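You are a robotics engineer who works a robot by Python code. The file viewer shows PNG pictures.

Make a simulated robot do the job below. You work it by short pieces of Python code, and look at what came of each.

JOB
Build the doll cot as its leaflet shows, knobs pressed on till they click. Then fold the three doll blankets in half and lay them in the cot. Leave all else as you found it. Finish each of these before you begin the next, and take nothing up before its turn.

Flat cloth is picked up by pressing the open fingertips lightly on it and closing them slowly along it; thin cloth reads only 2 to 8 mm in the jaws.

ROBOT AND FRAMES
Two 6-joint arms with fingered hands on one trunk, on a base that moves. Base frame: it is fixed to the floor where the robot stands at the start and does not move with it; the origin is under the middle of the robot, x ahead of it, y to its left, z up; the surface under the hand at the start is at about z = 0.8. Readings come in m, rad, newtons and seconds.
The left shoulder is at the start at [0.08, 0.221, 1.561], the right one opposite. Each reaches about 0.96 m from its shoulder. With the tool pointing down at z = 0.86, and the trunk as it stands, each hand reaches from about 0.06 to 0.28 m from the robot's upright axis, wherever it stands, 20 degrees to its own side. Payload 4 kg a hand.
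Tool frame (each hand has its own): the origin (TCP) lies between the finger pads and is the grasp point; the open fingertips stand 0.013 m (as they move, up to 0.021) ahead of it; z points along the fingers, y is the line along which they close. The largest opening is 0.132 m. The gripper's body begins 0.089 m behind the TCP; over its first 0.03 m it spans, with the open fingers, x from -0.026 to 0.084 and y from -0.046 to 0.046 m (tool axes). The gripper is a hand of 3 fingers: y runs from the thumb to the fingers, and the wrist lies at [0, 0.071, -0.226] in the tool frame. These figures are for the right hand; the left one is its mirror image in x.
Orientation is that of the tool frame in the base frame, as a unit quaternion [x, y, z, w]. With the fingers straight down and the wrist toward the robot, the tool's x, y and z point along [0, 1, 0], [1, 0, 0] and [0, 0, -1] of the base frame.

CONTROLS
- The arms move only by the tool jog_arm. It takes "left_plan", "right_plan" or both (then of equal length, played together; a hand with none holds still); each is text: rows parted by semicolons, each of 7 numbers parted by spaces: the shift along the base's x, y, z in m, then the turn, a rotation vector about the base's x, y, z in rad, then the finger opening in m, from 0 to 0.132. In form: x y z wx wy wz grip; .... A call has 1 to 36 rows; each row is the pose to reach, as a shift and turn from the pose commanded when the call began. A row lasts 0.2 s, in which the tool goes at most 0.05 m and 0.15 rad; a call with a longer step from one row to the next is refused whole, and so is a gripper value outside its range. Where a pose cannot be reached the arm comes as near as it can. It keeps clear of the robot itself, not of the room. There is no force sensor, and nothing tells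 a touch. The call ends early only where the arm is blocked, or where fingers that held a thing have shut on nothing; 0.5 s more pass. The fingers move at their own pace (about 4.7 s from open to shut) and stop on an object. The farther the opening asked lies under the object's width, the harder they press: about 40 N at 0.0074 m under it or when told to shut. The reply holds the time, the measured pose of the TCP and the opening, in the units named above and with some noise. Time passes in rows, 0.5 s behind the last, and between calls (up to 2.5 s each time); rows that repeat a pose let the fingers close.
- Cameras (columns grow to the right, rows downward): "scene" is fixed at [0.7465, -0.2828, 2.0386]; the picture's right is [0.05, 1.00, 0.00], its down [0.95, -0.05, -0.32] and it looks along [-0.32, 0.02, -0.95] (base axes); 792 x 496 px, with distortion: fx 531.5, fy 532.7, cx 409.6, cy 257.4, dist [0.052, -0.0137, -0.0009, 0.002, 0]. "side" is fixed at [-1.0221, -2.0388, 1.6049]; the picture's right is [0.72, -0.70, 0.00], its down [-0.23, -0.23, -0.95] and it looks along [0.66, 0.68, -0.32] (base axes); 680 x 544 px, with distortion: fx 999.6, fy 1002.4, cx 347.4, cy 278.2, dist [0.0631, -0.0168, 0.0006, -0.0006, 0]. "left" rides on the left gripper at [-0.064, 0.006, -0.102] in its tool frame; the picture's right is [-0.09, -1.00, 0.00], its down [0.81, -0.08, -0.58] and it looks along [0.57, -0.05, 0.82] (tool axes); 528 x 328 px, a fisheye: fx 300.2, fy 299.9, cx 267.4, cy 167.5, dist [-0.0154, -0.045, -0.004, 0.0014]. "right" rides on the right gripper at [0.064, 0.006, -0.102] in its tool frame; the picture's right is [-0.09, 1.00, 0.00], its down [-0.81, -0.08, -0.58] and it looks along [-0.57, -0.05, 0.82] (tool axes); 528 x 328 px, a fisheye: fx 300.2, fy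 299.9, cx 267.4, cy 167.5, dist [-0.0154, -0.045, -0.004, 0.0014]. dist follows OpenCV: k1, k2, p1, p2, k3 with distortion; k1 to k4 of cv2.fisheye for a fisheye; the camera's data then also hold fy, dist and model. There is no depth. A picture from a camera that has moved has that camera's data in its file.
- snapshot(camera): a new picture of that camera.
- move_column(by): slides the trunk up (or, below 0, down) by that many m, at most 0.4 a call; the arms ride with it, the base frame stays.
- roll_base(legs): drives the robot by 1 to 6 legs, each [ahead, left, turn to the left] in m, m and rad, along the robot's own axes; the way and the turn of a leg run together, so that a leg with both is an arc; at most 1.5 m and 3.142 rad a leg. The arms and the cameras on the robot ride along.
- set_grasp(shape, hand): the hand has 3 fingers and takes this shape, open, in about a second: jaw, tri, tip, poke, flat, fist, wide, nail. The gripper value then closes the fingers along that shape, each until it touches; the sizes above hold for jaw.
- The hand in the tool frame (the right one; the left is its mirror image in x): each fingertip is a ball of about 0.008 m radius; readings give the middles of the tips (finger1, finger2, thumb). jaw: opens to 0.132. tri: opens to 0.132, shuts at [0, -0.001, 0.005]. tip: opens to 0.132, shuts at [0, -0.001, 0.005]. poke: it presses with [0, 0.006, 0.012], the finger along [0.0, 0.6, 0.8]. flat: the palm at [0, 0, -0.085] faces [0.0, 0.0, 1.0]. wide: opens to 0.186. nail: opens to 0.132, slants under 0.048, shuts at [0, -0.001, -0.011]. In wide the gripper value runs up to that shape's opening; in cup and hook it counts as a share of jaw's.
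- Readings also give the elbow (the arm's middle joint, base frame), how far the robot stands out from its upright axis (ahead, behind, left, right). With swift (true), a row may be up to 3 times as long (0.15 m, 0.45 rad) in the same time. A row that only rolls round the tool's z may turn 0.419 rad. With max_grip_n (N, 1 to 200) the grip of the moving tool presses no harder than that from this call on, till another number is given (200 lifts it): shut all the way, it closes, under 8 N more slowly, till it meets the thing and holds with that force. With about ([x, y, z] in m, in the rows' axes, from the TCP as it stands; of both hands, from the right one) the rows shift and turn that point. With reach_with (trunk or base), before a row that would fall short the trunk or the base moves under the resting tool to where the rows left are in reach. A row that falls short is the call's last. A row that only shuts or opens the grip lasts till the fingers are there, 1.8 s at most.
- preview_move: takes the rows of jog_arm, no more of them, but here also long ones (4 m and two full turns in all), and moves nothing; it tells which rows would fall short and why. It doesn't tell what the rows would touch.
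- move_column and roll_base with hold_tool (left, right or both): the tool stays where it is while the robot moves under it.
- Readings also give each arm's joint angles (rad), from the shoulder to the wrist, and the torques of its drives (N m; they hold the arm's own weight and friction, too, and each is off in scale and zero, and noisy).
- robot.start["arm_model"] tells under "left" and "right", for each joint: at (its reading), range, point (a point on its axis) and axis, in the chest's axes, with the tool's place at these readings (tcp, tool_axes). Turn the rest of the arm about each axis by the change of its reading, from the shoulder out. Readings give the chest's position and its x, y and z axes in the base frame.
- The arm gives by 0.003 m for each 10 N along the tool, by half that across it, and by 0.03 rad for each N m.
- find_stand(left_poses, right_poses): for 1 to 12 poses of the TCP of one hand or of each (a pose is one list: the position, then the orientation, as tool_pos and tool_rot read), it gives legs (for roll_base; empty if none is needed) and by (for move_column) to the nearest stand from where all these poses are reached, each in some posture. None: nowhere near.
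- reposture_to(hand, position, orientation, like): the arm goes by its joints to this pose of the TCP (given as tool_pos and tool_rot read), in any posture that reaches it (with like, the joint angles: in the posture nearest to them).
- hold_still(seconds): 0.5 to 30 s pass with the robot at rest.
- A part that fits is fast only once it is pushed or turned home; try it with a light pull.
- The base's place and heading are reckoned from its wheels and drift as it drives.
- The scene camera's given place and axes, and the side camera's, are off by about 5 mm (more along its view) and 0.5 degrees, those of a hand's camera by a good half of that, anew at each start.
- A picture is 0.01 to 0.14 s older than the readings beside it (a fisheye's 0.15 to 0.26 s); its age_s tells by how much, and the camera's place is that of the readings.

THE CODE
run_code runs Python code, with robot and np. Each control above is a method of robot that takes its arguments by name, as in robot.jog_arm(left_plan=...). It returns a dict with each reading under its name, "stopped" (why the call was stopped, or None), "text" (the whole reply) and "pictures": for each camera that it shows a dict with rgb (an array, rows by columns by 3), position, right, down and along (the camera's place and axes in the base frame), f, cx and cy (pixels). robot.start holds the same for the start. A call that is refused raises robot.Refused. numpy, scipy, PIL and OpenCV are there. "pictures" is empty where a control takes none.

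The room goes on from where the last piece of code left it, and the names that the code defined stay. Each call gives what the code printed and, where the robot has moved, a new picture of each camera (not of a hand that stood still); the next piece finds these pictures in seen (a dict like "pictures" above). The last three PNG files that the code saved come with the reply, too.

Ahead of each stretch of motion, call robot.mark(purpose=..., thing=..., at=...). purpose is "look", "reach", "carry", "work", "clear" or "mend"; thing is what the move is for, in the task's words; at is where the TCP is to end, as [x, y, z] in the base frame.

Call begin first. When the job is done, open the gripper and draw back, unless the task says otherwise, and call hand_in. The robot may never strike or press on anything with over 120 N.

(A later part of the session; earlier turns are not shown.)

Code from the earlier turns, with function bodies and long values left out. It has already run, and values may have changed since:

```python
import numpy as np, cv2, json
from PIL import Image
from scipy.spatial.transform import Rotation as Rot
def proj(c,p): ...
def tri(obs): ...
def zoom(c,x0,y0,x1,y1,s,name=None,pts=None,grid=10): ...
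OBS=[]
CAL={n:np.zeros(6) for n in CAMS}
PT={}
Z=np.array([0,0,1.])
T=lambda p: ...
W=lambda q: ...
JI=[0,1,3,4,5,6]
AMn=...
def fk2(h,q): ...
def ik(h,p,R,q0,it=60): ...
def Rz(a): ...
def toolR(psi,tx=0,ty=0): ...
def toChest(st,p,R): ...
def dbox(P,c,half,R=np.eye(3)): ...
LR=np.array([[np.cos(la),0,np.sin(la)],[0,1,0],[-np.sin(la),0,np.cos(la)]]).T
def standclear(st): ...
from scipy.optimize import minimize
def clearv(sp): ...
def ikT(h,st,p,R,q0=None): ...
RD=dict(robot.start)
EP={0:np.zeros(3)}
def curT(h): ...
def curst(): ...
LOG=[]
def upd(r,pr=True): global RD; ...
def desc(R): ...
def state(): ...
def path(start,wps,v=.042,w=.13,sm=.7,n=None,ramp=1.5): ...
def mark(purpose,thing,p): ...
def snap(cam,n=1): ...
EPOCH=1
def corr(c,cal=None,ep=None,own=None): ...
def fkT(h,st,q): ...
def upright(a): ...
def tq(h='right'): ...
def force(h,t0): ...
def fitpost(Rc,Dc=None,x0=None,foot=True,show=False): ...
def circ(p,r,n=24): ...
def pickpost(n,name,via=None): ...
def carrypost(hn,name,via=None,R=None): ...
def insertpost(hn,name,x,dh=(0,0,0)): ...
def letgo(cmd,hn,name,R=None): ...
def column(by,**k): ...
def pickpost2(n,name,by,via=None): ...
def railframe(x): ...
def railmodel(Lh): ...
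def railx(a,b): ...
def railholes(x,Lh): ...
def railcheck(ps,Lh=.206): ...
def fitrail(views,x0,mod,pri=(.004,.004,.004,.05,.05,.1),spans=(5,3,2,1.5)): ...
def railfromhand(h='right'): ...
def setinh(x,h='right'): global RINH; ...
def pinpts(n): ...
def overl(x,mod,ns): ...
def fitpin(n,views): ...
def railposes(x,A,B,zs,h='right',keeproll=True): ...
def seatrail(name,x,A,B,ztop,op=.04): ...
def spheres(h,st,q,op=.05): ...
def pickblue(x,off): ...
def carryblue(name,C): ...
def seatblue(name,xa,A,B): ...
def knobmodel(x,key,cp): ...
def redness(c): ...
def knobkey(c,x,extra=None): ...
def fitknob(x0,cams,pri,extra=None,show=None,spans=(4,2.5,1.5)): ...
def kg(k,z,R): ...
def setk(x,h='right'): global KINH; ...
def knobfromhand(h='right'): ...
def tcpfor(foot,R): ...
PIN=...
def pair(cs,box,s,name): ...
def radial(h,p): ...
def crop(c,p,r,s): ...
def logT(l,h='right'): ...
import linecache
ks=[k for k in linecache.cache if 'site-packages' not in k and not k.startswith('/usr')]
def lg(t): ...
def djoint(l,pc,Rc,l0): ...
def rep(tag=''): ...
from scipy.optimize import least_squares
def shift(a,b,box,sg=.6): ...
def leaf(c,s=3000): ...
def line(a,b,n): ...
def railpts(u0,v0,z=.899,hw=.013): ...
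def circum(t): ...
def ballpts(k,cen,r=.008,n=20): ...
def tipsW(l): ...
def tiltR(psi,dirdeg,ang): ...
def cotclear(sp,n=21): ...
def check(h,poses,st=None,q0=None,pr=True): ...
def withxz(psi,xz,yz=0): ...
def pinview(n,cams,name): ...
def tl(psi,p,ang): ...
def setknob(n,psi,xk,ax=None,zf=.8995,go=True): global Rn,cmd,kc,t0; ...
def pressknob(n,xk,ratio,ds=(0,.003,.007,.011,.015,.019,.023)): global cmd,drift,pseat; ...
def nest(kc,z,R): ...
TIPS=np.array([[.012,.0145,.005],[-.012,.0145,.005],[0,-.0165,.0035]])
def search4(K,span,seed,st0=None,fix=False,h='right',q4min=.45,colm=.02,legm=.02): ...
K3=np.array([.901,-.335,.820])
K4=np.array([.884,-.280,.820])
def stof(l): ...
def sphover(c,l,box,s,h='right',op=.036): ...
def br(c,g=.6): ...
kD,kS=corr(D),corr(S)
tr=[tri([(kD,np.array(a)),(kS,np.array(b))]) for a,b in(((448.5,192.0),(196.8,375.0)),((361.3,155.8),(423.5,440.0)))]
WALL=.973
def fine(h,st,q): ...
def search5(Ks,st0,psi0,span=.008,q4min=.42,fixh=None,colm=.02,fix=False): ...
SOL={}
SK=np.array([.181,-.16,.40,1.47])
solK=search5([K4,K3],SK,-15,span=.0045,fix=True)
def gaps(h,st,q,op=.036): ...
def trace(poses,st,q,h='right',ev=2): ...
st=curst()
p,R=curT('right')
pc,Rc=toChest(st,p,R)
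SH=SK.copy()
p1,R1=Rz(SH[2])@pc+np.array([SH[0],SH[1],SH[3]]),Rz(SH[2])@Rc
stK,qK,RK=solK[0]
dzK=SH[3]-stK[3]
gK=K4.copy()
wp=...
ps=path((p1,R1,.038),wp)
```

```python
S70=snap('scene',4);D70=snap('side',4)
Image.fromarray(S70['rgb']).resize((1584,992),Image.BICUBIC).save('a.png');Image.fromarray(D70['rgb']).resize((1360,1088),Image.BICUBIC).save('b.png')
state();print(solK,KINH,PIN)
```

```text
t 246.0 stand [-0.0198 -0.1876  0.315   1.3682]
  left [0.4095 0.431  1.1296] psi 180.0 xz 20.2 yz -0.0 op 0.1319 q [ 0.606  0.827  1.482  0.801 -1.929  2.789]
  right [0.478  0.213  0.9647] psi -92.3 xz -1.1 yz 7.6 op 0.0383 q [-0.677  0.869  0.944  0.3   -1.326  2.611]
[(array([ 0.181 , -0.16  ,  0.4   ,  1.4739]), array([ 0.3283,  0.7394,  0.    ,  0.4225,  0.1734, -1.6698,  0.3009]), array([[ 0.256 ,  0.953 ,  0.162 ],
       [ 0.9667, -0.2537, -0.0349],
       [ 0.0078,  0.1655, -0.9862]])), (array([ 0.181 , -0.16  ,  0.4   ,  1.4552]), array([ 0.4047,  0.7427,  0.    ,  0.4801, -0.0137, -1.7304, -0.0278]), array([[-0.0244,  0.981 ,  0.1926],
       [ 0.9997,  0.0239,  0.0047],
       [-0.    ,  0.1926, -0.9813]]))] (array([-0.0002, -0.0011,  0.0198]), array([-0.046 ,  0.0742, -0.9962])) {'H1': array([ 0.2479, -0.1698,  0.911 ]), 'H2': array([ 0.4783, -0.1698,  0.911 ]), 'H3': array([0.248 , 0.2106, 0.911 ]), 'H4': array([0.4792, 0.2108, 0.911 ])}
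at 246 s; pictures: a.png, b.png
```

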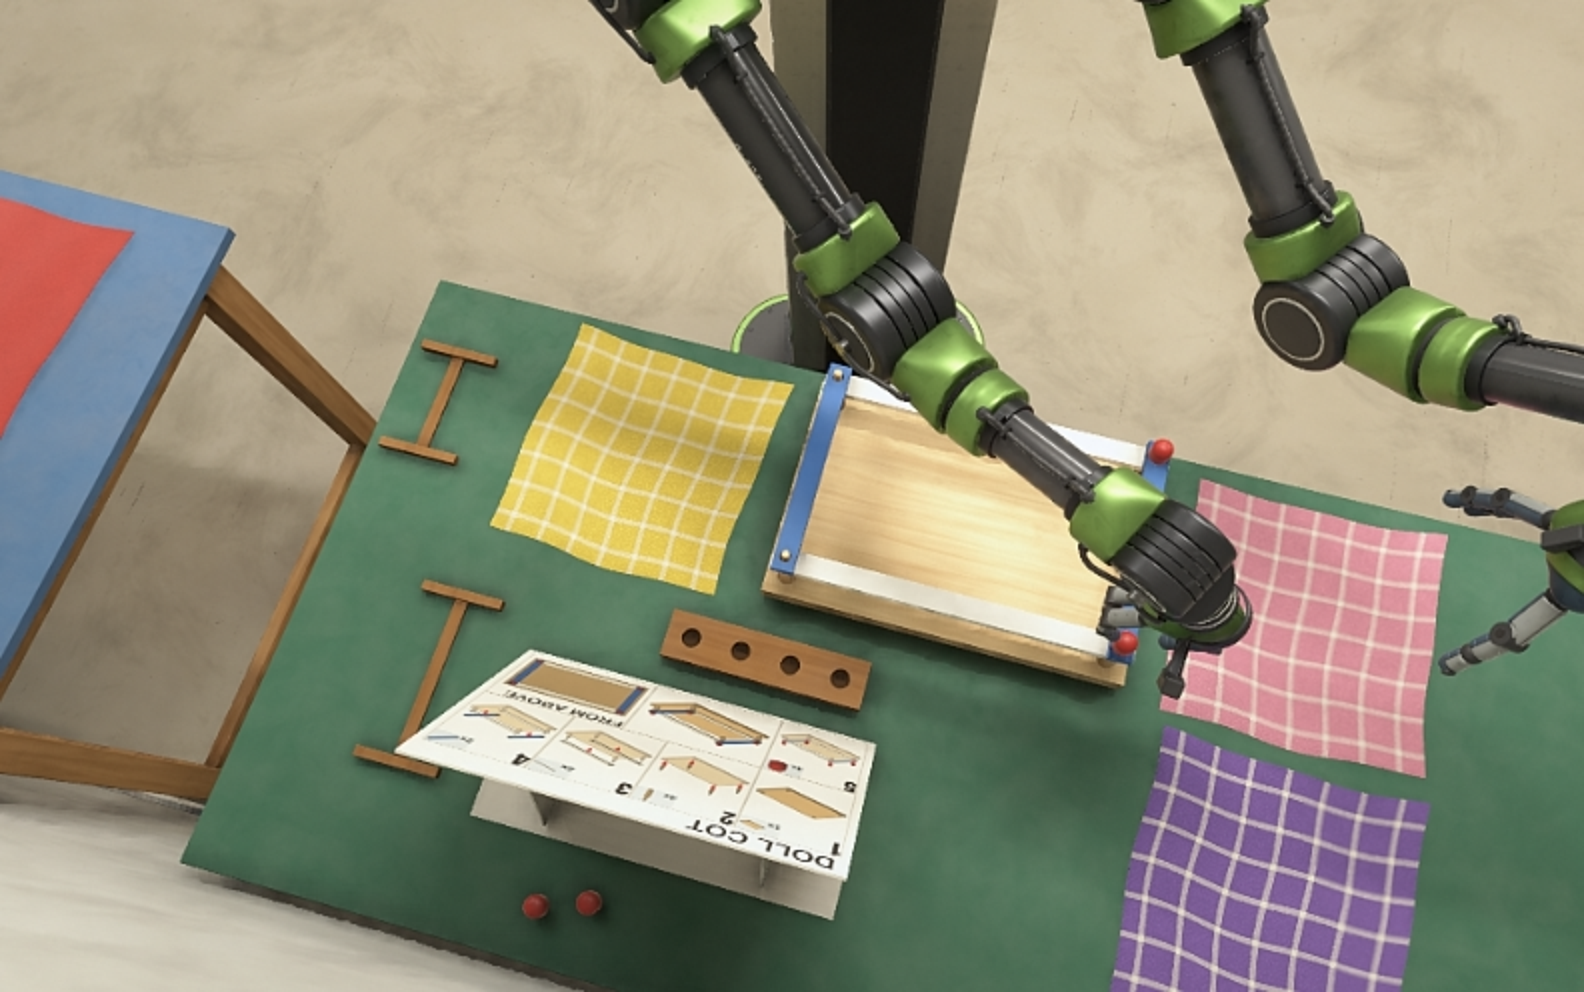

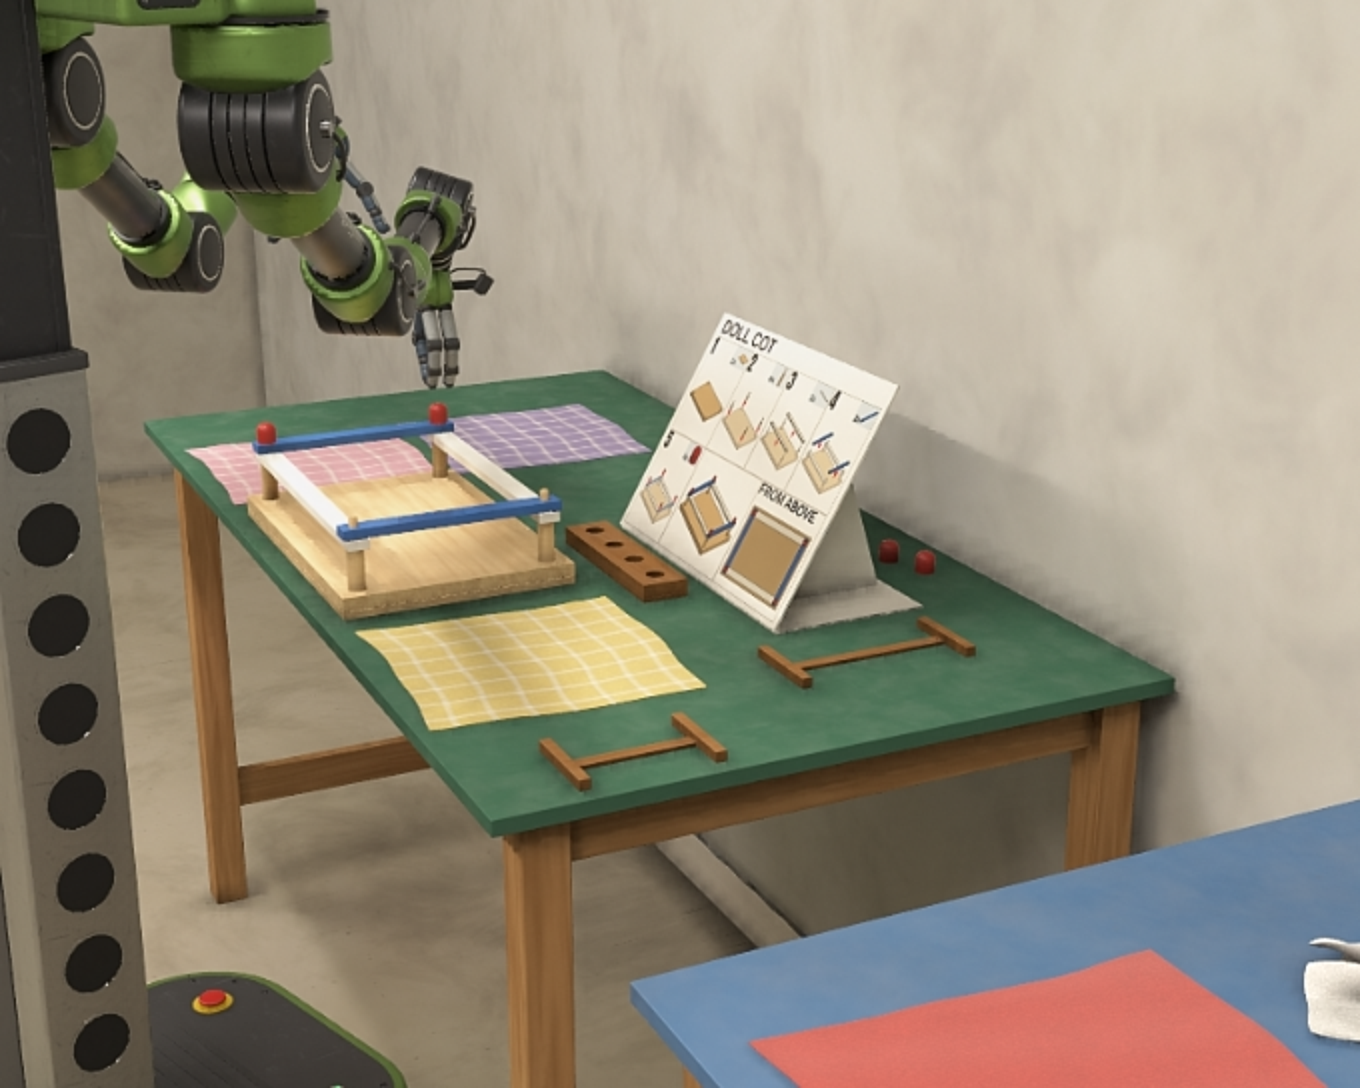

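```python
from scipy.interpolate import BSpline
def bsp(C,t):
    n=len(C);k=3;kn=np.r_[[0]*k,np.linspace(0,1,n-k+1),[1]*k];return BSpline(kn,C,k)(t)
def q7(x):
    q=np.zeros(7);q[JI]=x;return q
def handclear(h,st,q,op=.04,held=False):
    sp=spheres(h,st,q,op);p,R=fkT(h,st,q)
    ex=np.array([np.r_[p+R@[0,0,.012],.016],np.r_[p+R@[-.04*(1 if h=='right' else -1),.01,-.12],.015]])
    s=np.r_[sp,ex];P=s[:,:3];r=s[:,3]
    leaf=dbox(P,np.array([.716,-.23,.932]),np.array([.152,.211,.003]),LR)-r
    wall=WALL-P[:,0]-r
    cot=dbox(P,np.array([.364,.02,.86]),np.array([.131,.205,.065]))-r
    return leaf,wall,cot
def optpath(h,st,qa,qb,nc=4,want=.035,init=None,jm=.1,cotw=.02,W_=np.array([2.5,2.5,1.5,.7,1,.5])):
    a=qa[JI];b=qb[JI];t=np.linspace(0,1,31)
    C0=np.linspace(a,b,nc+2)[1:-1] if init is None else init
    rg=AMn[h]['rg'][JI]+np.array([jm,-jm]);rg[2,0]=.40
    ea=handclear(h,st,qa);eb=handclear(h,st,qb)
    def res(x):
        C=np.r_[[a],x.reshape(nc,6),[b]];Q=bsp(C,t);o=[]
        for ti,q in zip(t,Q):
            l,w,c=handclear(h,st,q7(q));e=min(ti,1-ti)
            o+=[np.maximum(0,want-l)*30,np.maximum(0,want*.8-w)*30,np.maximum(0,min(cotw,e*.3-.02)-c)*30]
        return np.r_[np.concatenate(o),(np.diff(Q,axis=0)*W_).ravel()*1.2,(np.diff(Q,2,axis=0)*W_).ravel()*4]
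    lo=np.tile(rg[:,0],nc);hi=np.tile(rg[:,1],nc)
    r=least_squares(res,np.clip(C0.ravel(),lo+1e-4,hi-1e-4),bounds=(lo,hi),max_nfev=40,diff_step=1e-4)
    return np.r_[[a],r.x.reshape(nc,6),[b]]
def j2poses(h,st,C,g,v=.042,w=.13,ramp=1.5):
    t=np.linspace(0,1,200);X=[fkT(h,st,q7(q)) for q in bsp(C,t)]
    ds=[max(np.linalg.norm(b[0]-a[0])/v,Rot.from_matrix(b[1]@a[1].T).magnitude()/w) for a,b in zip(X[:-1],X[1:])];s=np.r_[0,np.cumsum(ds)]
    N=int(np.ceil(s[-1]+ramp));tt=np.arange(N)+.5;vel=np.minimum(1,np.minimum(tt,N-tt)/ramp);u=np.cumsum(vel)/vel.sum()*s[-1]
    return [fkT(h,st,q7(bsp(C,np.interp(x,s,t))))+(g,) for x in u]
def trace2(poses,st,q,h='right',ev=2):
    rg=AMn[h]['rg']
    for i,(p,R,g) in enumerate(poses):
        q,e=ik(h,*toChest(st,p,R),q);m=np.minimum(q-rg[:,0],rg[:,1]-q)[JI];l,w,c=handclear(h,st,q)
        if i%ev==0 or i==len(poses)-1: print(i,p.round(3),desc(R),q[JI].round(2),'e%.3f m%.2f'%(e,m.min()),'leaf %.3f wall %.3f cot %.3f'%(l.min(),w.min(),c.min()))
    return q
import time;t1=time.time()
stU=np.array([.181,-.16,.40,1.582]);qa=np.array(RD['right_joint angles']);qb=solK[0][1]
init=np.array([[-.5,.6,1.1,.3,-1.5,2.],[-.2,.3,1.2,.3,-1.7,1.2],[.2,.2,1.2,.2,-1.9,.5],[.33,.5,.8,.17,-1.8,.3]])
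C=optpath('right',stU,qa,qb,init=init);print(C.round(2),time.time()-t1)
P=j2poses('right',stU,C,.038);_=trace2(P,stU,qa)
print(AMn['right']['rg'][JI])
```

```text
[[-0.68  0.87  0.94  0.3  -1.33  2.61]
 [-0.57  0.85  0.88  0.29 -1.34  2.37]
 [-0.35  0.79  0.74  0.27 -1.38  1.88]
 [-0.01  0.75  0.58  0.26 -1.44  1.17]
 [ 0.22  0.68  0.43  0.17 -1.46  0.57]
 [ 0.33  0.74  0.42  0.17 -1.67  0.3 ]] 15.502270460128784
0 [0.651 0.277 1.178] psi -86.9 xz -0.1 yz 8.0 [-0.66  0.87  0.94  0.3  -1.33  2.58] e0.000 m0.42 leaf 0.307 wall 0.238 cot 0.275
2 [0.708 0.23  1.146] psi -82.9 xz 2.7 yz 12.3 [-0.58  0.85  0.89  0.29 -1.34  2.39] e0.000 m0.61 leaf 0.237 wall 0.188 cot 0.283
4 [0.759 0.177 1.114] psi -78.1 xz 4.2 yz 16.6 [-0.49  0.83  0.83  0.29 -1.36  2.2 ] e0.000 m0.65 leaf 0.168 wall 0.143 cot 0.304
6 [0.805 0.118 1.082] psi -72.5 xz 4.3 yz 20.5 [-0.4   0.81  0.78  0.28 -1.37  1.99] e0.000 m0.64 leaf 0.101 wall 0.104 cot 0.326
8 [0.845 0.056 1.052] psi -65.8 xz 3.4 yz 23.5 [-0.29  0.79  0.72  0.27 -1.39  1.78] e0.000 m0.62 leaf 0.058 wall 0.071 cot 0.343
10 [ 0.878 -0.011  1.022] psi -58.0 xz 1.8 yz 25.3 [-0.19  0.77  0.67  0.26 -1.41  1.54] e0.000 m0.60 leaf 0.058 wall 0.044 cot 0.352
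12 [ 0.901 -0.081  0.99 ] psi -49.0 xz -0.1 yz 25.6 [-0.07  0.75  0.61  0.25 -1.42  1.28] e0.000 m0.57 leaf 0.042 wall 0.029 cot 0.346
14 [ 0.907 -0.152  0.953] psi -38.7 xz -2.1 yz 24.2 [ 0.05  0.72  0.54  0.22 -1.44  1.  ] e0.000 m0.50 leaf 0.040 wall 0.028 cot 0.336
16 [ 0.896 -0.223  0.919] psi -26.7 xz -3.3 yz 19.4 [ 0.18  0.7   0.47  0.19 -1.49  0.67] e0.000 m0.43 leaf 0.035 wall 0.034 cot 0.332
18 [ 0.884 -0.274  0.922] psi -16.3 xz -0.5 yz 11.0 [ 0.31  0.73  0.43  0.17 -1.63  0.35] e0.000 m0.37 leaf 0.035 wall 0.023 cot 0.333
19 [ 0.884 -0.28   0.928] psi -14.9 xz 0.4 yz 9.5 [ 0.33  0.74  0.42  0.17 -1.67  0.3 ] e0.000 m0.34 leaf 0.035 wall 0.018 cot 0.336
[[-1.8675  1.8675]
 [-1.1519  2.1642]
 [ 0.0349  2.5656]
 [-2.8623  2.8623]
 [-2.0071  2.0071]
 [-3.002   3.002 ]]
at 246 s; pictures: none, as the robot has not moved
```

```python
st=curst();cs=np.array([[-.055,-.125,0],[-.055,.125,0],[-.25,-.125,0],[-.25,.125,0]])@Rz(st[2]).T+[st[0],st[1],0]
Pn=np.concatenate([line(W(c+[0,0,.3]),W(c+[0,0,1.2]),19) for c in cs]+[line(W([.2,-.73,.797]),W([.2,.75,.797]),30),line(W([.96,-.73,.797]),W([.96,.75,.797]),30)])
cD=corr(D70);cS=corr(S70)
zoom(cD,0,100,200,500,3.0,'a.png',pts=proj(cD,Pn),grid=20);zoom(cS,340,0,540,220,5,'b.png',pts=proj(cS,Pn),grid=20)
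for l in LOG:
    if 'base' in l.get('text','')[:60].lower(): print(l['text'][:300])
print([k for k in RD]);print({k:RD[k] for k in RD if 'base' in k or 'stands' in k or 'robot' in k})
```

```text
['stopped', 'text', 'time_s', 'left_tool_pos', 'left_tool_rot', 'left_opening', 'left_shape', 'left_fingertips', 'left_joint angles', 'left_joint torques', 'left_elbow', 'right_tool_pos', 'right_tool_rot', 'right_opening', 'right_shape', 'right_fingertips', 'right_joint angles', 'right_joint torques', 'right_elbow', 'trunk travel left (down, up)', 'robot x, y, heading', 'stands out', 'chest position', 'chest axes', 'pictures', 'arm_model', "left joints allow a turn about the tool's z of", "right joints allow a turn about the tool's z of"]
{'robot x, y, heading': [-0.0802, -0.1737, 0.002], 'stands out': [0.69, 0.29, 0.62, 0.32]}
at 246 s; pictures: a.png, b.png
```

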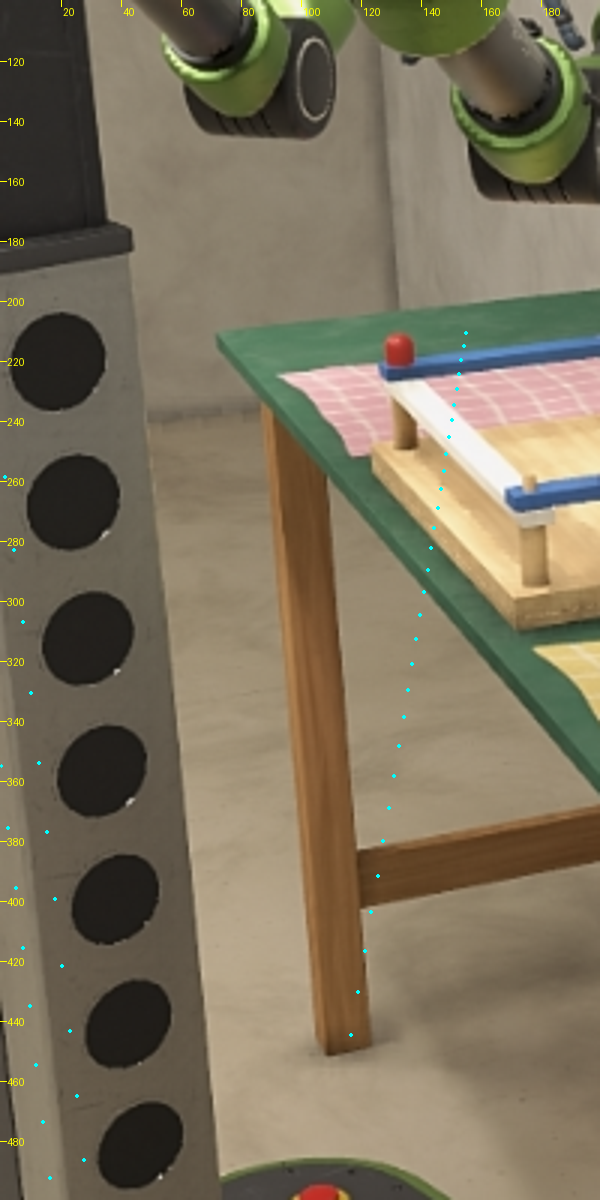

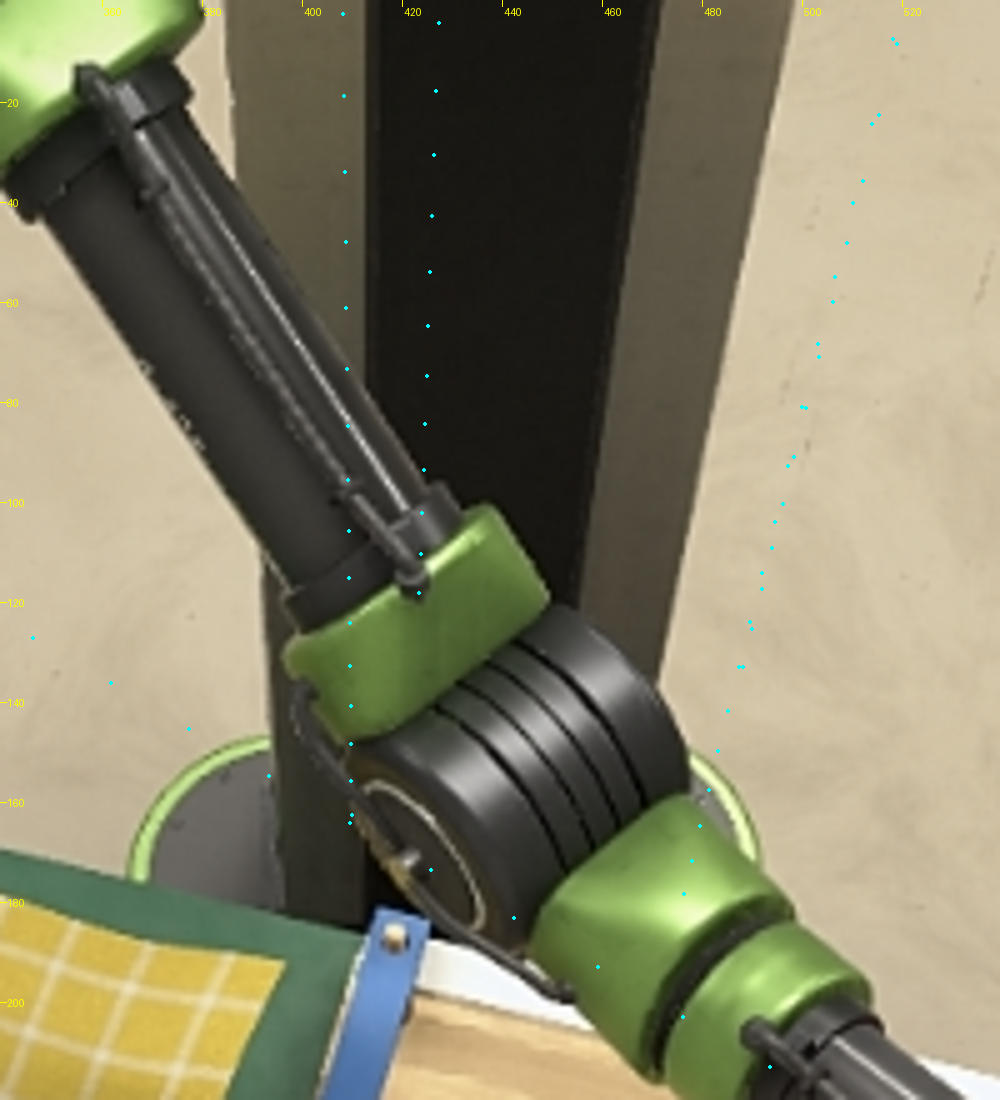

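```python
ln=lambda a,b,n:W(np.linspace(np.array(a,float),np.array(b,float),n))
Pn=np.concatenate([ln(c+[0,0,.3],c+[0,0,1.2],19) for c in cs]+[ln([.2,-.73,.797],[.2,.75,.797],30),ln([.96,-.73,.797],[.96,.75,.797],30)])
zoom(cD,0,100,200,500,3.0,'a.png',pts=proj(cD,Pn),grid=20);zoom(cS,340,0,540,220,5,'b.png',pts=proj(cS,Pn),grid=20)
```

```text
at 246 s; pictures: a.png, b.png
```

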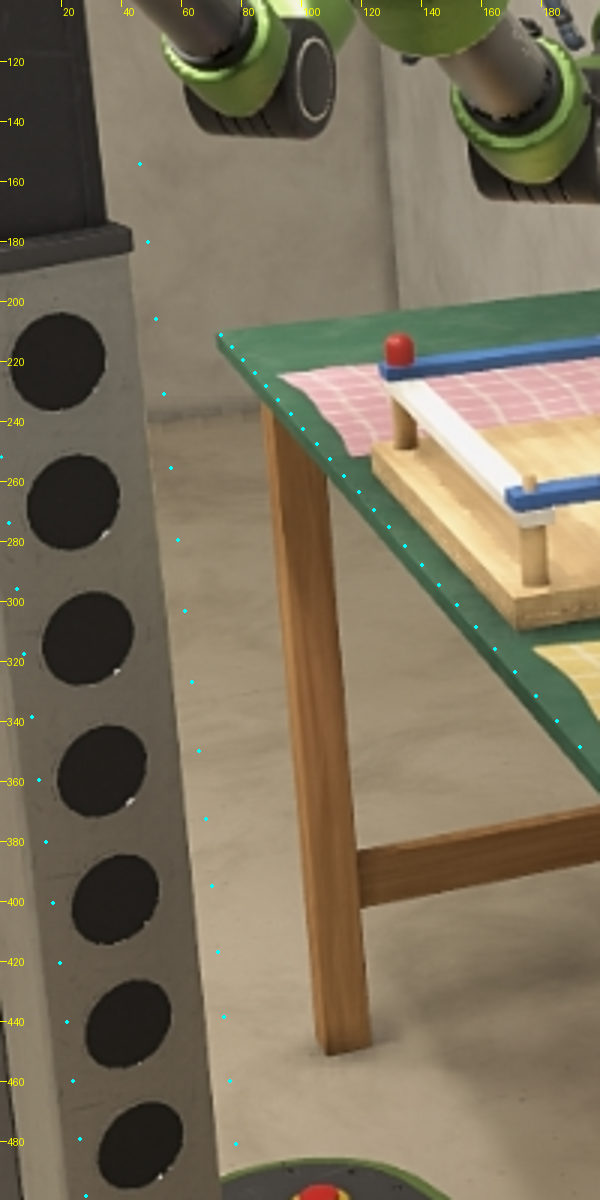

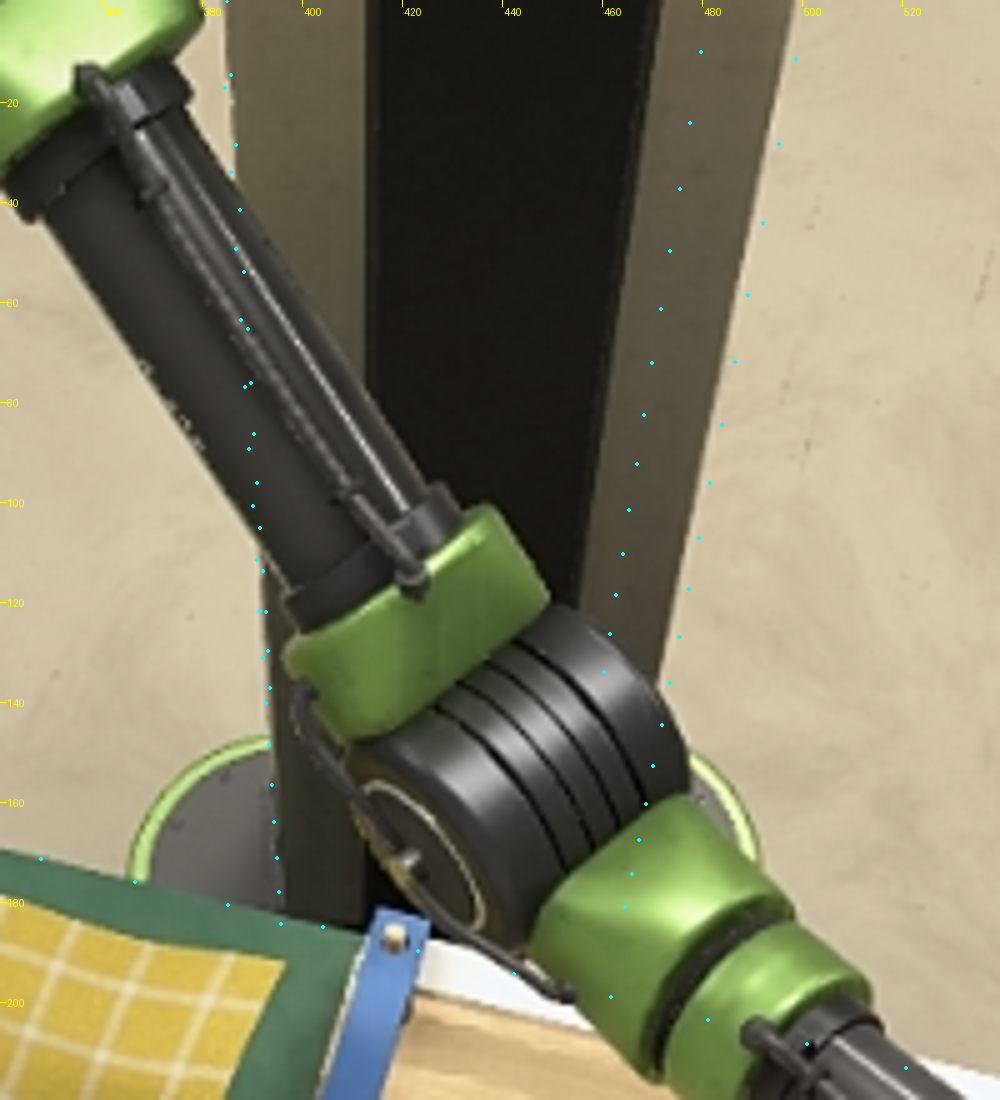

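```python
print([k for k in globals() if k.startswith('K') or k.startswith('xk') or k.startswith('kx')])
for nm,k in(('K4',(.884,-.280)),('K3',(.901,-.335))):
    x=fitknob(np.r_[W([k[0],k[1],.797]),0,0],[S70,D70],np.array([.01,.01,.001,.002,.002]),show='a.png' if nm=='K4' else 'b.png');print(nm,T(x[:3]).round(4))
Ks=[np.array([.884,-.280,.820]),np.array([.901,-.335,.820])]
s2=search5(Ks,[.181,-.16,.4,1.47],-5,colm=.012)
s3=search5(Ks,[.181,-.16,.4,1.47],-5,colm=.012,fixh=.4)
```

```text
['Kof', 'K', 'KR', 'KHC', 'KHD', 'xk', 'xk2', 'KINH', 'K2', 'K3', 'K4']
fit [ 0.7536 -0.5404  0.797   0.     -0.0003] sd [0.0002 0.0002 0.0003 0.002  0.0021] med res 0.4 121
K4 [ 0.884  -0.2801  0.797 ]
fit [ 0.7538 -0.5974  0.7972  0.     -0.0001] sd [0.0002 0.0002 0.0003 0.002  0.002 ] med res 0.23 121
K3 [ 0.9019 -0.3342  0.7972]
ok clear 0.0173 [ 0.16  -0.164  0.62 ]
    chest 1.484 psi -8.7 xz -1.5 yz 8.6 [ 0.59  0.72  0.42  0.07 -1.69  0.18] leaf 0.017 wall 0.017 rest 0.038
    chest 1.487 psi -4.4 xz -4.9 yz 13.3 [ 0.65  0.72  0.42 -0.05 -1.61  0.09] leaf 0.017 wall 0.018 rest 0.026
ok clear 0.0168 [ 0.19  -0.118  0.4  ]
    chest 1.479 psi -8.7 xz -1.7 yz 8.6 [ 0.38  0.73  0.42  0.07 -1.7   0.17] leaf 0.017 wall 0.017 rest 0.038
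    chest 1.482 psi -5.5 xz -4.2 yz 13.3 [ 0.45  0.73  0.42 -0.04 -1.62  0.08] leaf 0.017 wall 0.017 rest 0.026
at 246 s; pictures: a.png, b.png
```

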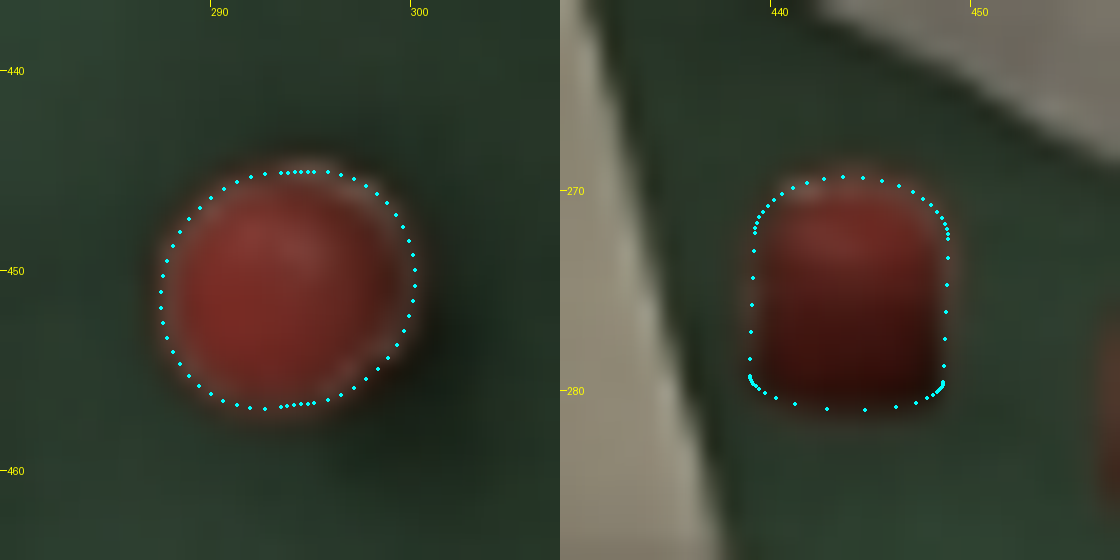

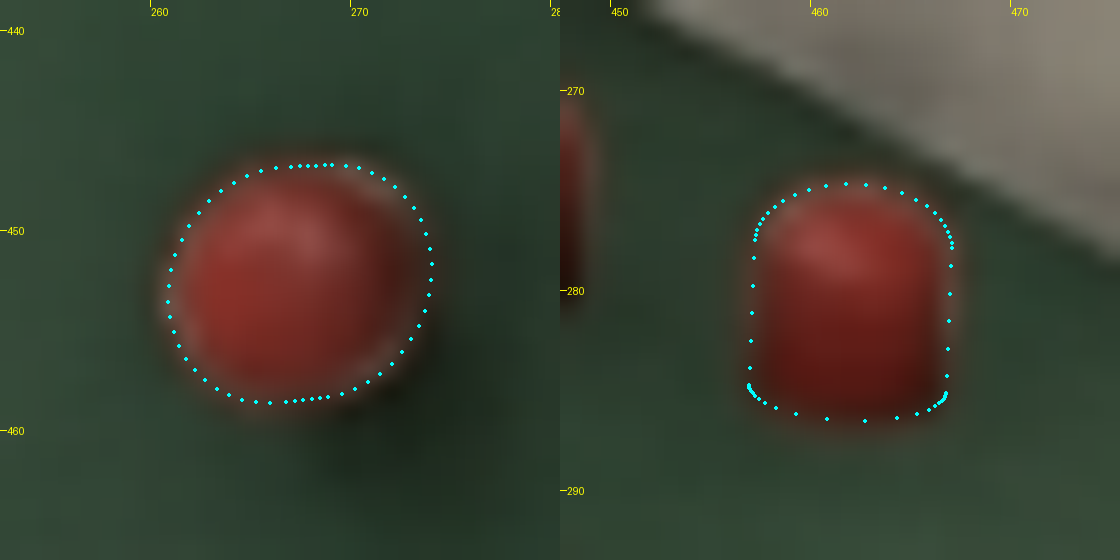

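```python
Ks=[np.array([.884,-.2801,.8195]),np.array([.9019,-.3342,.8195])]
for span in(.0065,.0052):
    for fh in(.3,.45,.6):
        s=search5(Ks,[.181,-.16,fh,1.47],-5,span=span,colm=.012,fixh=fh)
        st=s[0][0].copy();st[3]=1.57
        print('     H2',[(ps,round(ikT('right',st,[.4783,-.1698,.921],toolR(ps,-9))[0],2)) for ps in(-120,-90,-60,90,150,180)])
```

```text
ok clear 0.0151 [ 0.204 -0.095  0.3  ]
    chest 1.475 psi -10.5 xz -1.7 yz 8.9 [ 0.3   0.74  0.42  0.07 -1.7   0.19] leaf 0.015 wall 0.017 rest 0.038
    chest 1.473 psi -8.5 xz -3.6 yz 13.4 [ 0.37  0.74  0.43 -0.01 -1.64  0.11] leaf 0.015 wall 0.015 rest 0.024
     H2 [(-120, np.float64(0.41)), (-90, np.float64(0.54)), (-60, np.float64(0.51)), (90, np.float64(0.12)), (150, np.float64(0.55)), (180, np.float64(0.53))]
ok clear 0.0168 [ 0.183 -0.126  0.45 ]
    chest 1.481 psi -8.1 xz -1.4 yz 8.5 [ 0.43  0.73  0.42  0.06 -1.7   0.16] leaf 0.017 wall 0.017 rest 0.038
    chest 1.483 psi -5.0 xz -3.6 yz 13.4 [ 0.5   0.73  0.42 -0.03 -1.61  0.07] leaf 0.017 wall 0.017 rest 0.025
     H2 [(-120, np.float64(0.33)), (-90, np.float64(0.54)), (-60, np.float64(0.54)), (90, np.float64(0.1)), (150, np.float64(0.56)), (180, np.float64(0.54))]
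ok clear 0.0171 [ 0.163 -0.154  0.6  ]
    chest 1.484 psi -5.8 xz -1.0 yz 8.5 [ 0.58  0.72  0.42  0.05 -1.69  0.12] leaf 0.017 wall 0.017 rest 0.038
    chest 1.487 psi -2.4 xz -3.2 yz 13.3 [ 0.65  0.72  0.42 -0.05 -1.61  0.02] leaf 0.017 wall 0.017 rest 0.026
     H2 [(-120, np.float64(0.31)), (-90, np.float64(0.54)), (-60, np.float64(0.55)), (90, np.float64(0.1)), (150, np.float64(0.56)), (180, np.float64(0.54))]
ok clear 0.0151 [ 0.204 -0.094  0.3  ]
    chest 1.475 psi -10.7 xz -1.7 yz 8.9 [ 0.3   0.74  0.42  0.08 -1.7   0.19] leaf 0.015 wall 0.017 rest 0.038
    chest 1.471 psi 14.2 xz 0.0 yz 12.4 [ 0.38  0.75  0.42 -0.15 -1.63 -0.31] leaf 0.016 wall 0.015 rest 0.024
     H2 [(-120, np.float64(0.42)), (-90, np.float64(0.54)), (-60, np.float64(0.51)), (90, np.float64(0.13)), (150, np.float64(0.55)), (180, np.float64(0.53))]
ok clear 0.0155 [ 0.182 -0.177  0.45 ]
    chest 1.477 psi -4.1 xz 1.2 yz 8.5 [ 0.36  0.73  0.42  0.1  -1.7   0.14] leaf 0.016 wall 0.016 rest 0.039
    chest 1.479 psi -2.4 xz 0.0 yz 12.4 [ 0.44  0.73  0.43  0.02 -1.64  0.05] leaf 0.018 wall 0.016 rest 0.025
     H2 [(-120, np.float64(0.06)), (-90, np.float64(0.58)), (-60, np.float64(0.61)), (90, np.float64(0.02)), (150, np.float64(0.48)), (180, np.float64(0.59))]
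ok clear 0.0155 [ 0.163 -0.196  0.6  ]
    chest 1.483 psi -2.3 xz 1.3 yz 8.7 [ 0.52  0.72  0.43  0.08 -1.69  0.1 ] leaf 0.016 wall 0.017 rest 0.039
    chest 1.481 psi 0.4 xz 0.0 yz 12.4 [ 0.6   0.71  0.46 -0.   -1.65 -0.01] leaf 0.017 wall 0.016 rest 0.025
     H2 [(-120, np.float64(0.07)), (-90, np.float64(0.57)), (-60, np.float64(0.6)), (90, np.float64(0.03)), (150, np.float64(0.49)), (180, np.float64(0.58))]
at 246 s; pictures: none, as the robot has not moved
```

```python
def leg_to(tgt):
    st=curst();w=tgt[2]-st[2];d=(Rz(st[2]).T@np.array([tgt[0]-st[0],tgt[1]-st[1],0]))[:2]
    Vm=np.eye(2) if abs(w)<1e-6 else np.array([[np.sin(w),-(1-np.cos(w))],[1-np.cos(w),np.sin(w)]])/w
    a=np.linalg.solve(Vm,d);return [float(a[0]),float(a[1]),float(w)]
SK=np.array([.181,-.15,.45]);print(standclear(SK),leg_to(SK),RD['trunk travel left (down, up)'])
mark('reach','knob',Ks[0])
column(1.582-curst()[3])
r=upd(robot.roll_base(legs=[leg_to(SK)]));print(r['text'][:200])
EPOCH+=1;EP[EPOCH]=np.array(EP[EPOCH-1]).copy()
```

```text
(np.float64(0.014153898865493453), np.float64(0.21575671249609193)) [0.20050404274336336, -0.04008985538406168, 0.13500439245606377] [-0.621, 0.219]
t 249.1 stand [-0.0196 -0.1873  0.3149  1.582 ]
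  left [0.4097 0.4309 1.3426] psi 179.9 xz 20.2 yz -0.0 op 0.1319 q [ 0.606  0.824  1.484  0.801 -1.927  2.787]
  right [0.4779 0.2128 1.1773] psi -92.2 xz -1.1 yz 7.6 op 0.0383 q [-0.677  0.866  0.944  0.3   -1.326  2.609]
t 252.0 stand [ 0.1824 -0.1486  0.4466  1.582 ]
  left [0.5266 0.5206 1.3437] psi -172.6 xz 20.3 yz -0.1 op 0.1319 q [ 0.606  0.826  1.485  0.801 -1.929  2.789]
  right [0.6232 0.3142 1.1786] psi -84.8 xz -1.0 yz 7.6 op 0.0383 q [-0.679  0.867  0.944  0.3   -1.326  2.611]
time_s: 252.0
left_tool_pos: [0.6655, 0.3311, 1.3437]
left_tool_rot: [-0.628, 0.758, -0.113, -0.135]
left_opening: 0.1319
left_shape: jaw
left_fingertips: [[-0.0124, 0.0745, 0.0051], [0.0114, 0.0734,
at 252 s; pictures: scene, right, left, side
```

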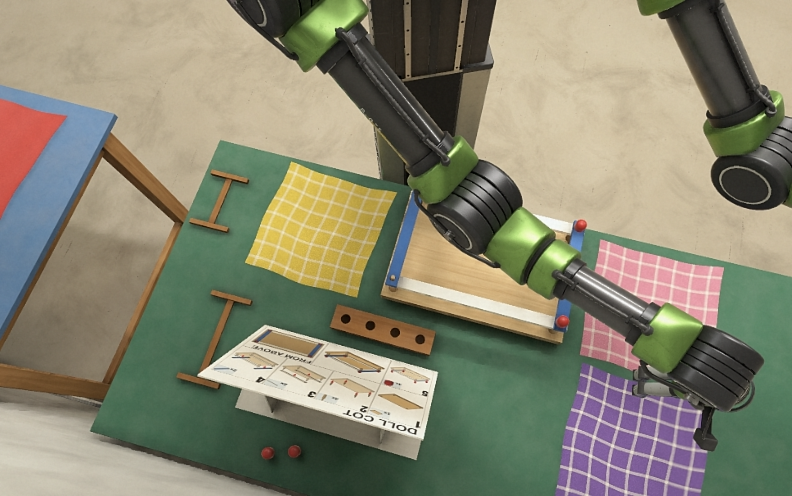

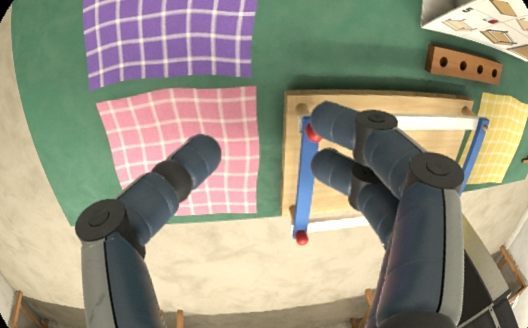

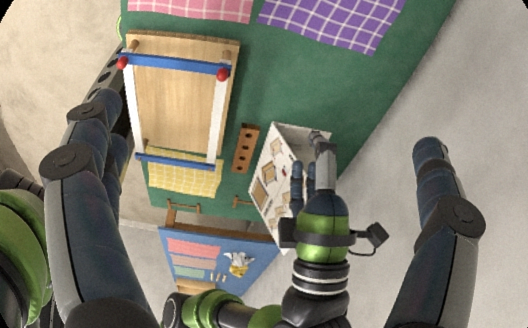

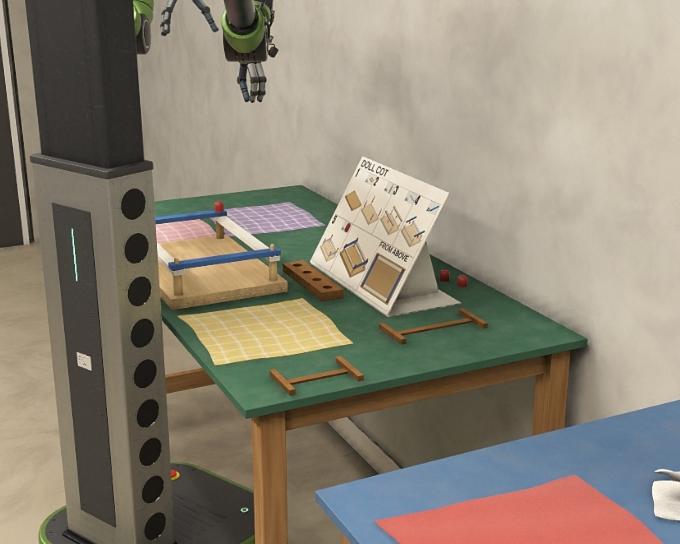

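```python
R71=snap('right',6);L71=snap('left',6);S71=snap('scene',4);D71=snap('side',4)
print({k:T(v).round(4) for k,v in PT.items()});print(EP,CAL)
```

```text
{'Bc1': array([ 0.2236, -0.1953,  0.8244]), 'Bc2': array([ 0.5039, -0.1948,  0.8243]), 'Bc4': array([0.5038, 0.2346, 0.8243]), 'H1': array([ 0.2483, -0.1697,  0.8243]), 'H2': array([ 0.4785, -0.1698,  0.8244]), 'H3': array([0.2485, 0.2106, 0.8244]), 'H4': array([0.4788, 0.2106, 0.8243]), 'K1': array([ 0.5906, -0.4205,  0.808 ]), 'K2': array([ 0.7888, -0.6618,  0.8078]), 'K3': array([ 0.9016, -0.3344,  0.808 ]), 'K4': array([ 0.8841, -0.2797,  0.808 ]), 'Lf1': array([ 0.6385, -0.4392,  0.8045]), 'P2': array([ 0.5789, -0.1978,  0.9047]), 'P3': array([ 0.5795, -0.138 ,  0.9046]), 'P4': array([ 0.5797, -0.0779,  0.9047]), 'Pk1': array([0.5139, 0.2849, 0.7977]), 'Pk2': array([0.2177, 0.2879, 0.7981]), 'Pk3': array([0.5108, 0.5798, 0.7978]), 'Pu1': array([0.5301, 0.2933, 0.7973]), 'Pu2': array([0.823 , 0.2797, 0.7978]), 'Pu3': array([0.5377, 0.5841, 0.798 ]), 'Rk1': array([ 0.5512, -0.2877,  0.8191]), 'Rk2': array([ 0.5522, -0.0475,  0.8169]), 'T1': array([ 0.2   , -0.7302,  0.7964]), 'Y1': array([ 0.2248, -0.2328,  0.7979]), 'Y2': array([ 0.5181, -0.2508,  0.7983]), 'Y3': array([ 0.2115, -0.5259,  0.7987]), 'b1f': array([ 0.4827, -0.637 ,  0.8211]), 'b1n': array([ 0.2524, -0.6368,  0.8211]), 'b2f': array([ 0.4826, -0.6869,  0.8211]), 'b2n': array([ 0.2523, -0.6868,  0.8211]), 'w1f': array([ 0.8884, -0.5151,  0.8212]), 'w1n': array([ 0.5081, -0.515 ,  0.8212]), 'w2f': array([ 0.8884, -0.5652,  0.8211]), 'w2n': array([ 0.5081, -0.565 ,  0.8212]), 'P1': array([ 0.5788, -0.2581,  0.9047])}
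{0: array([0., 0., 0.]), 1: array([-0.003 , -0.0004,  0.0014]), 2: array([-0.003 , -0.0004,  0.0014])} {'scene': array([ 0.0025, -0.0002, -0.0024, -0.0044,  0.0058, -0.0027]), 'side': array([-0.0018,  0.0027, -0.0019,  0.0049,  0.0015,  0.001 ]), 'right': array([-0.0003, -0.0013, -0.0016,  0.0017,  0.0005,  0.0049]), 'left': array([-0.0019,  0.0009,  0.0017, -0.0007, -0.0015, -0.0031])}
at 252 s; pictures: none, as the robot has not moved
```

```python
names=['Bc1','Bc2','Bc4','Pk1','Pk2','Pk3','Pu1','Pu2','Pu3','Y1','Y2','Y3']
RH=[W([.5788,-.2581,.8195]),W([.5789,-.1978,.8195]),W([.5795,-.138,.8195]),W([.5797,-.0779,.8195])]
pp=np.array([PT[n] for n in names]+RH+[W([.248,.2106,.9225]),W([.479,.2107,.9225]),W(PIN['H2']),W(PIN['H1'])])
cR=corr(R71);cL=corr(L71)
zoom(cR,230,20,528,260,5,'a.png',pts=proj(cR,pp));zoom(cL,100,0,400,220,5,'b.png',pts=proj(cL,pp))
print([(o[0],o[1]['name'],o[1]['ep']) for o in OBS if o[1]['ep']==1])
```

```text
[('b1n', 'right', 1), ('b2n', 'right', 1), ('b1f', 'right', 1), ('b2f', 'right', 1), ('w2n', 'right', 1), ('H2', 'left', 1), ('H1', 'left', 1), ('H3', 'left', 1), ('H4', 'left', 1), ('P4', 'left', 1), ('Rk2', 'left', 1), ('Bc4', 'left', 1), ('Bc1', 'left', 1), ('Pk1', 'left', 1), ('Pu1', 'left', 1), ('P1', 'right', 1), ('P2', 'right', 1), ('P3', 'right', 1), ('H2', 'right', 1), ('Bc2', 'right', 1), ('Y2', 'right', 1), ('Y1', 'right', 1), ('Y3', 'right', 1), ('Lf1', 'right', 1), ('Rk1', 'right', 1), ('b1f', 'right', 1), ('b2f', 'right', 1), ('K1', 'right', 1), ('H3', 'left', 1), ('H4', 'left', 1), ('H1', 'left', 1), ('H2', 'left', 1), ('P2', 'right', 1), ('H1', 'right', 1), ('H2', 'right', 1), ('H3', 'right', 1), ('H3', 'left', 1), ('H4', 'left', 1), ('H4', 'right', 1), ('w2n', 'right', 1), ('w1n', 'right', 1)]
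at 252 s; pictures: a.png, b.png
```

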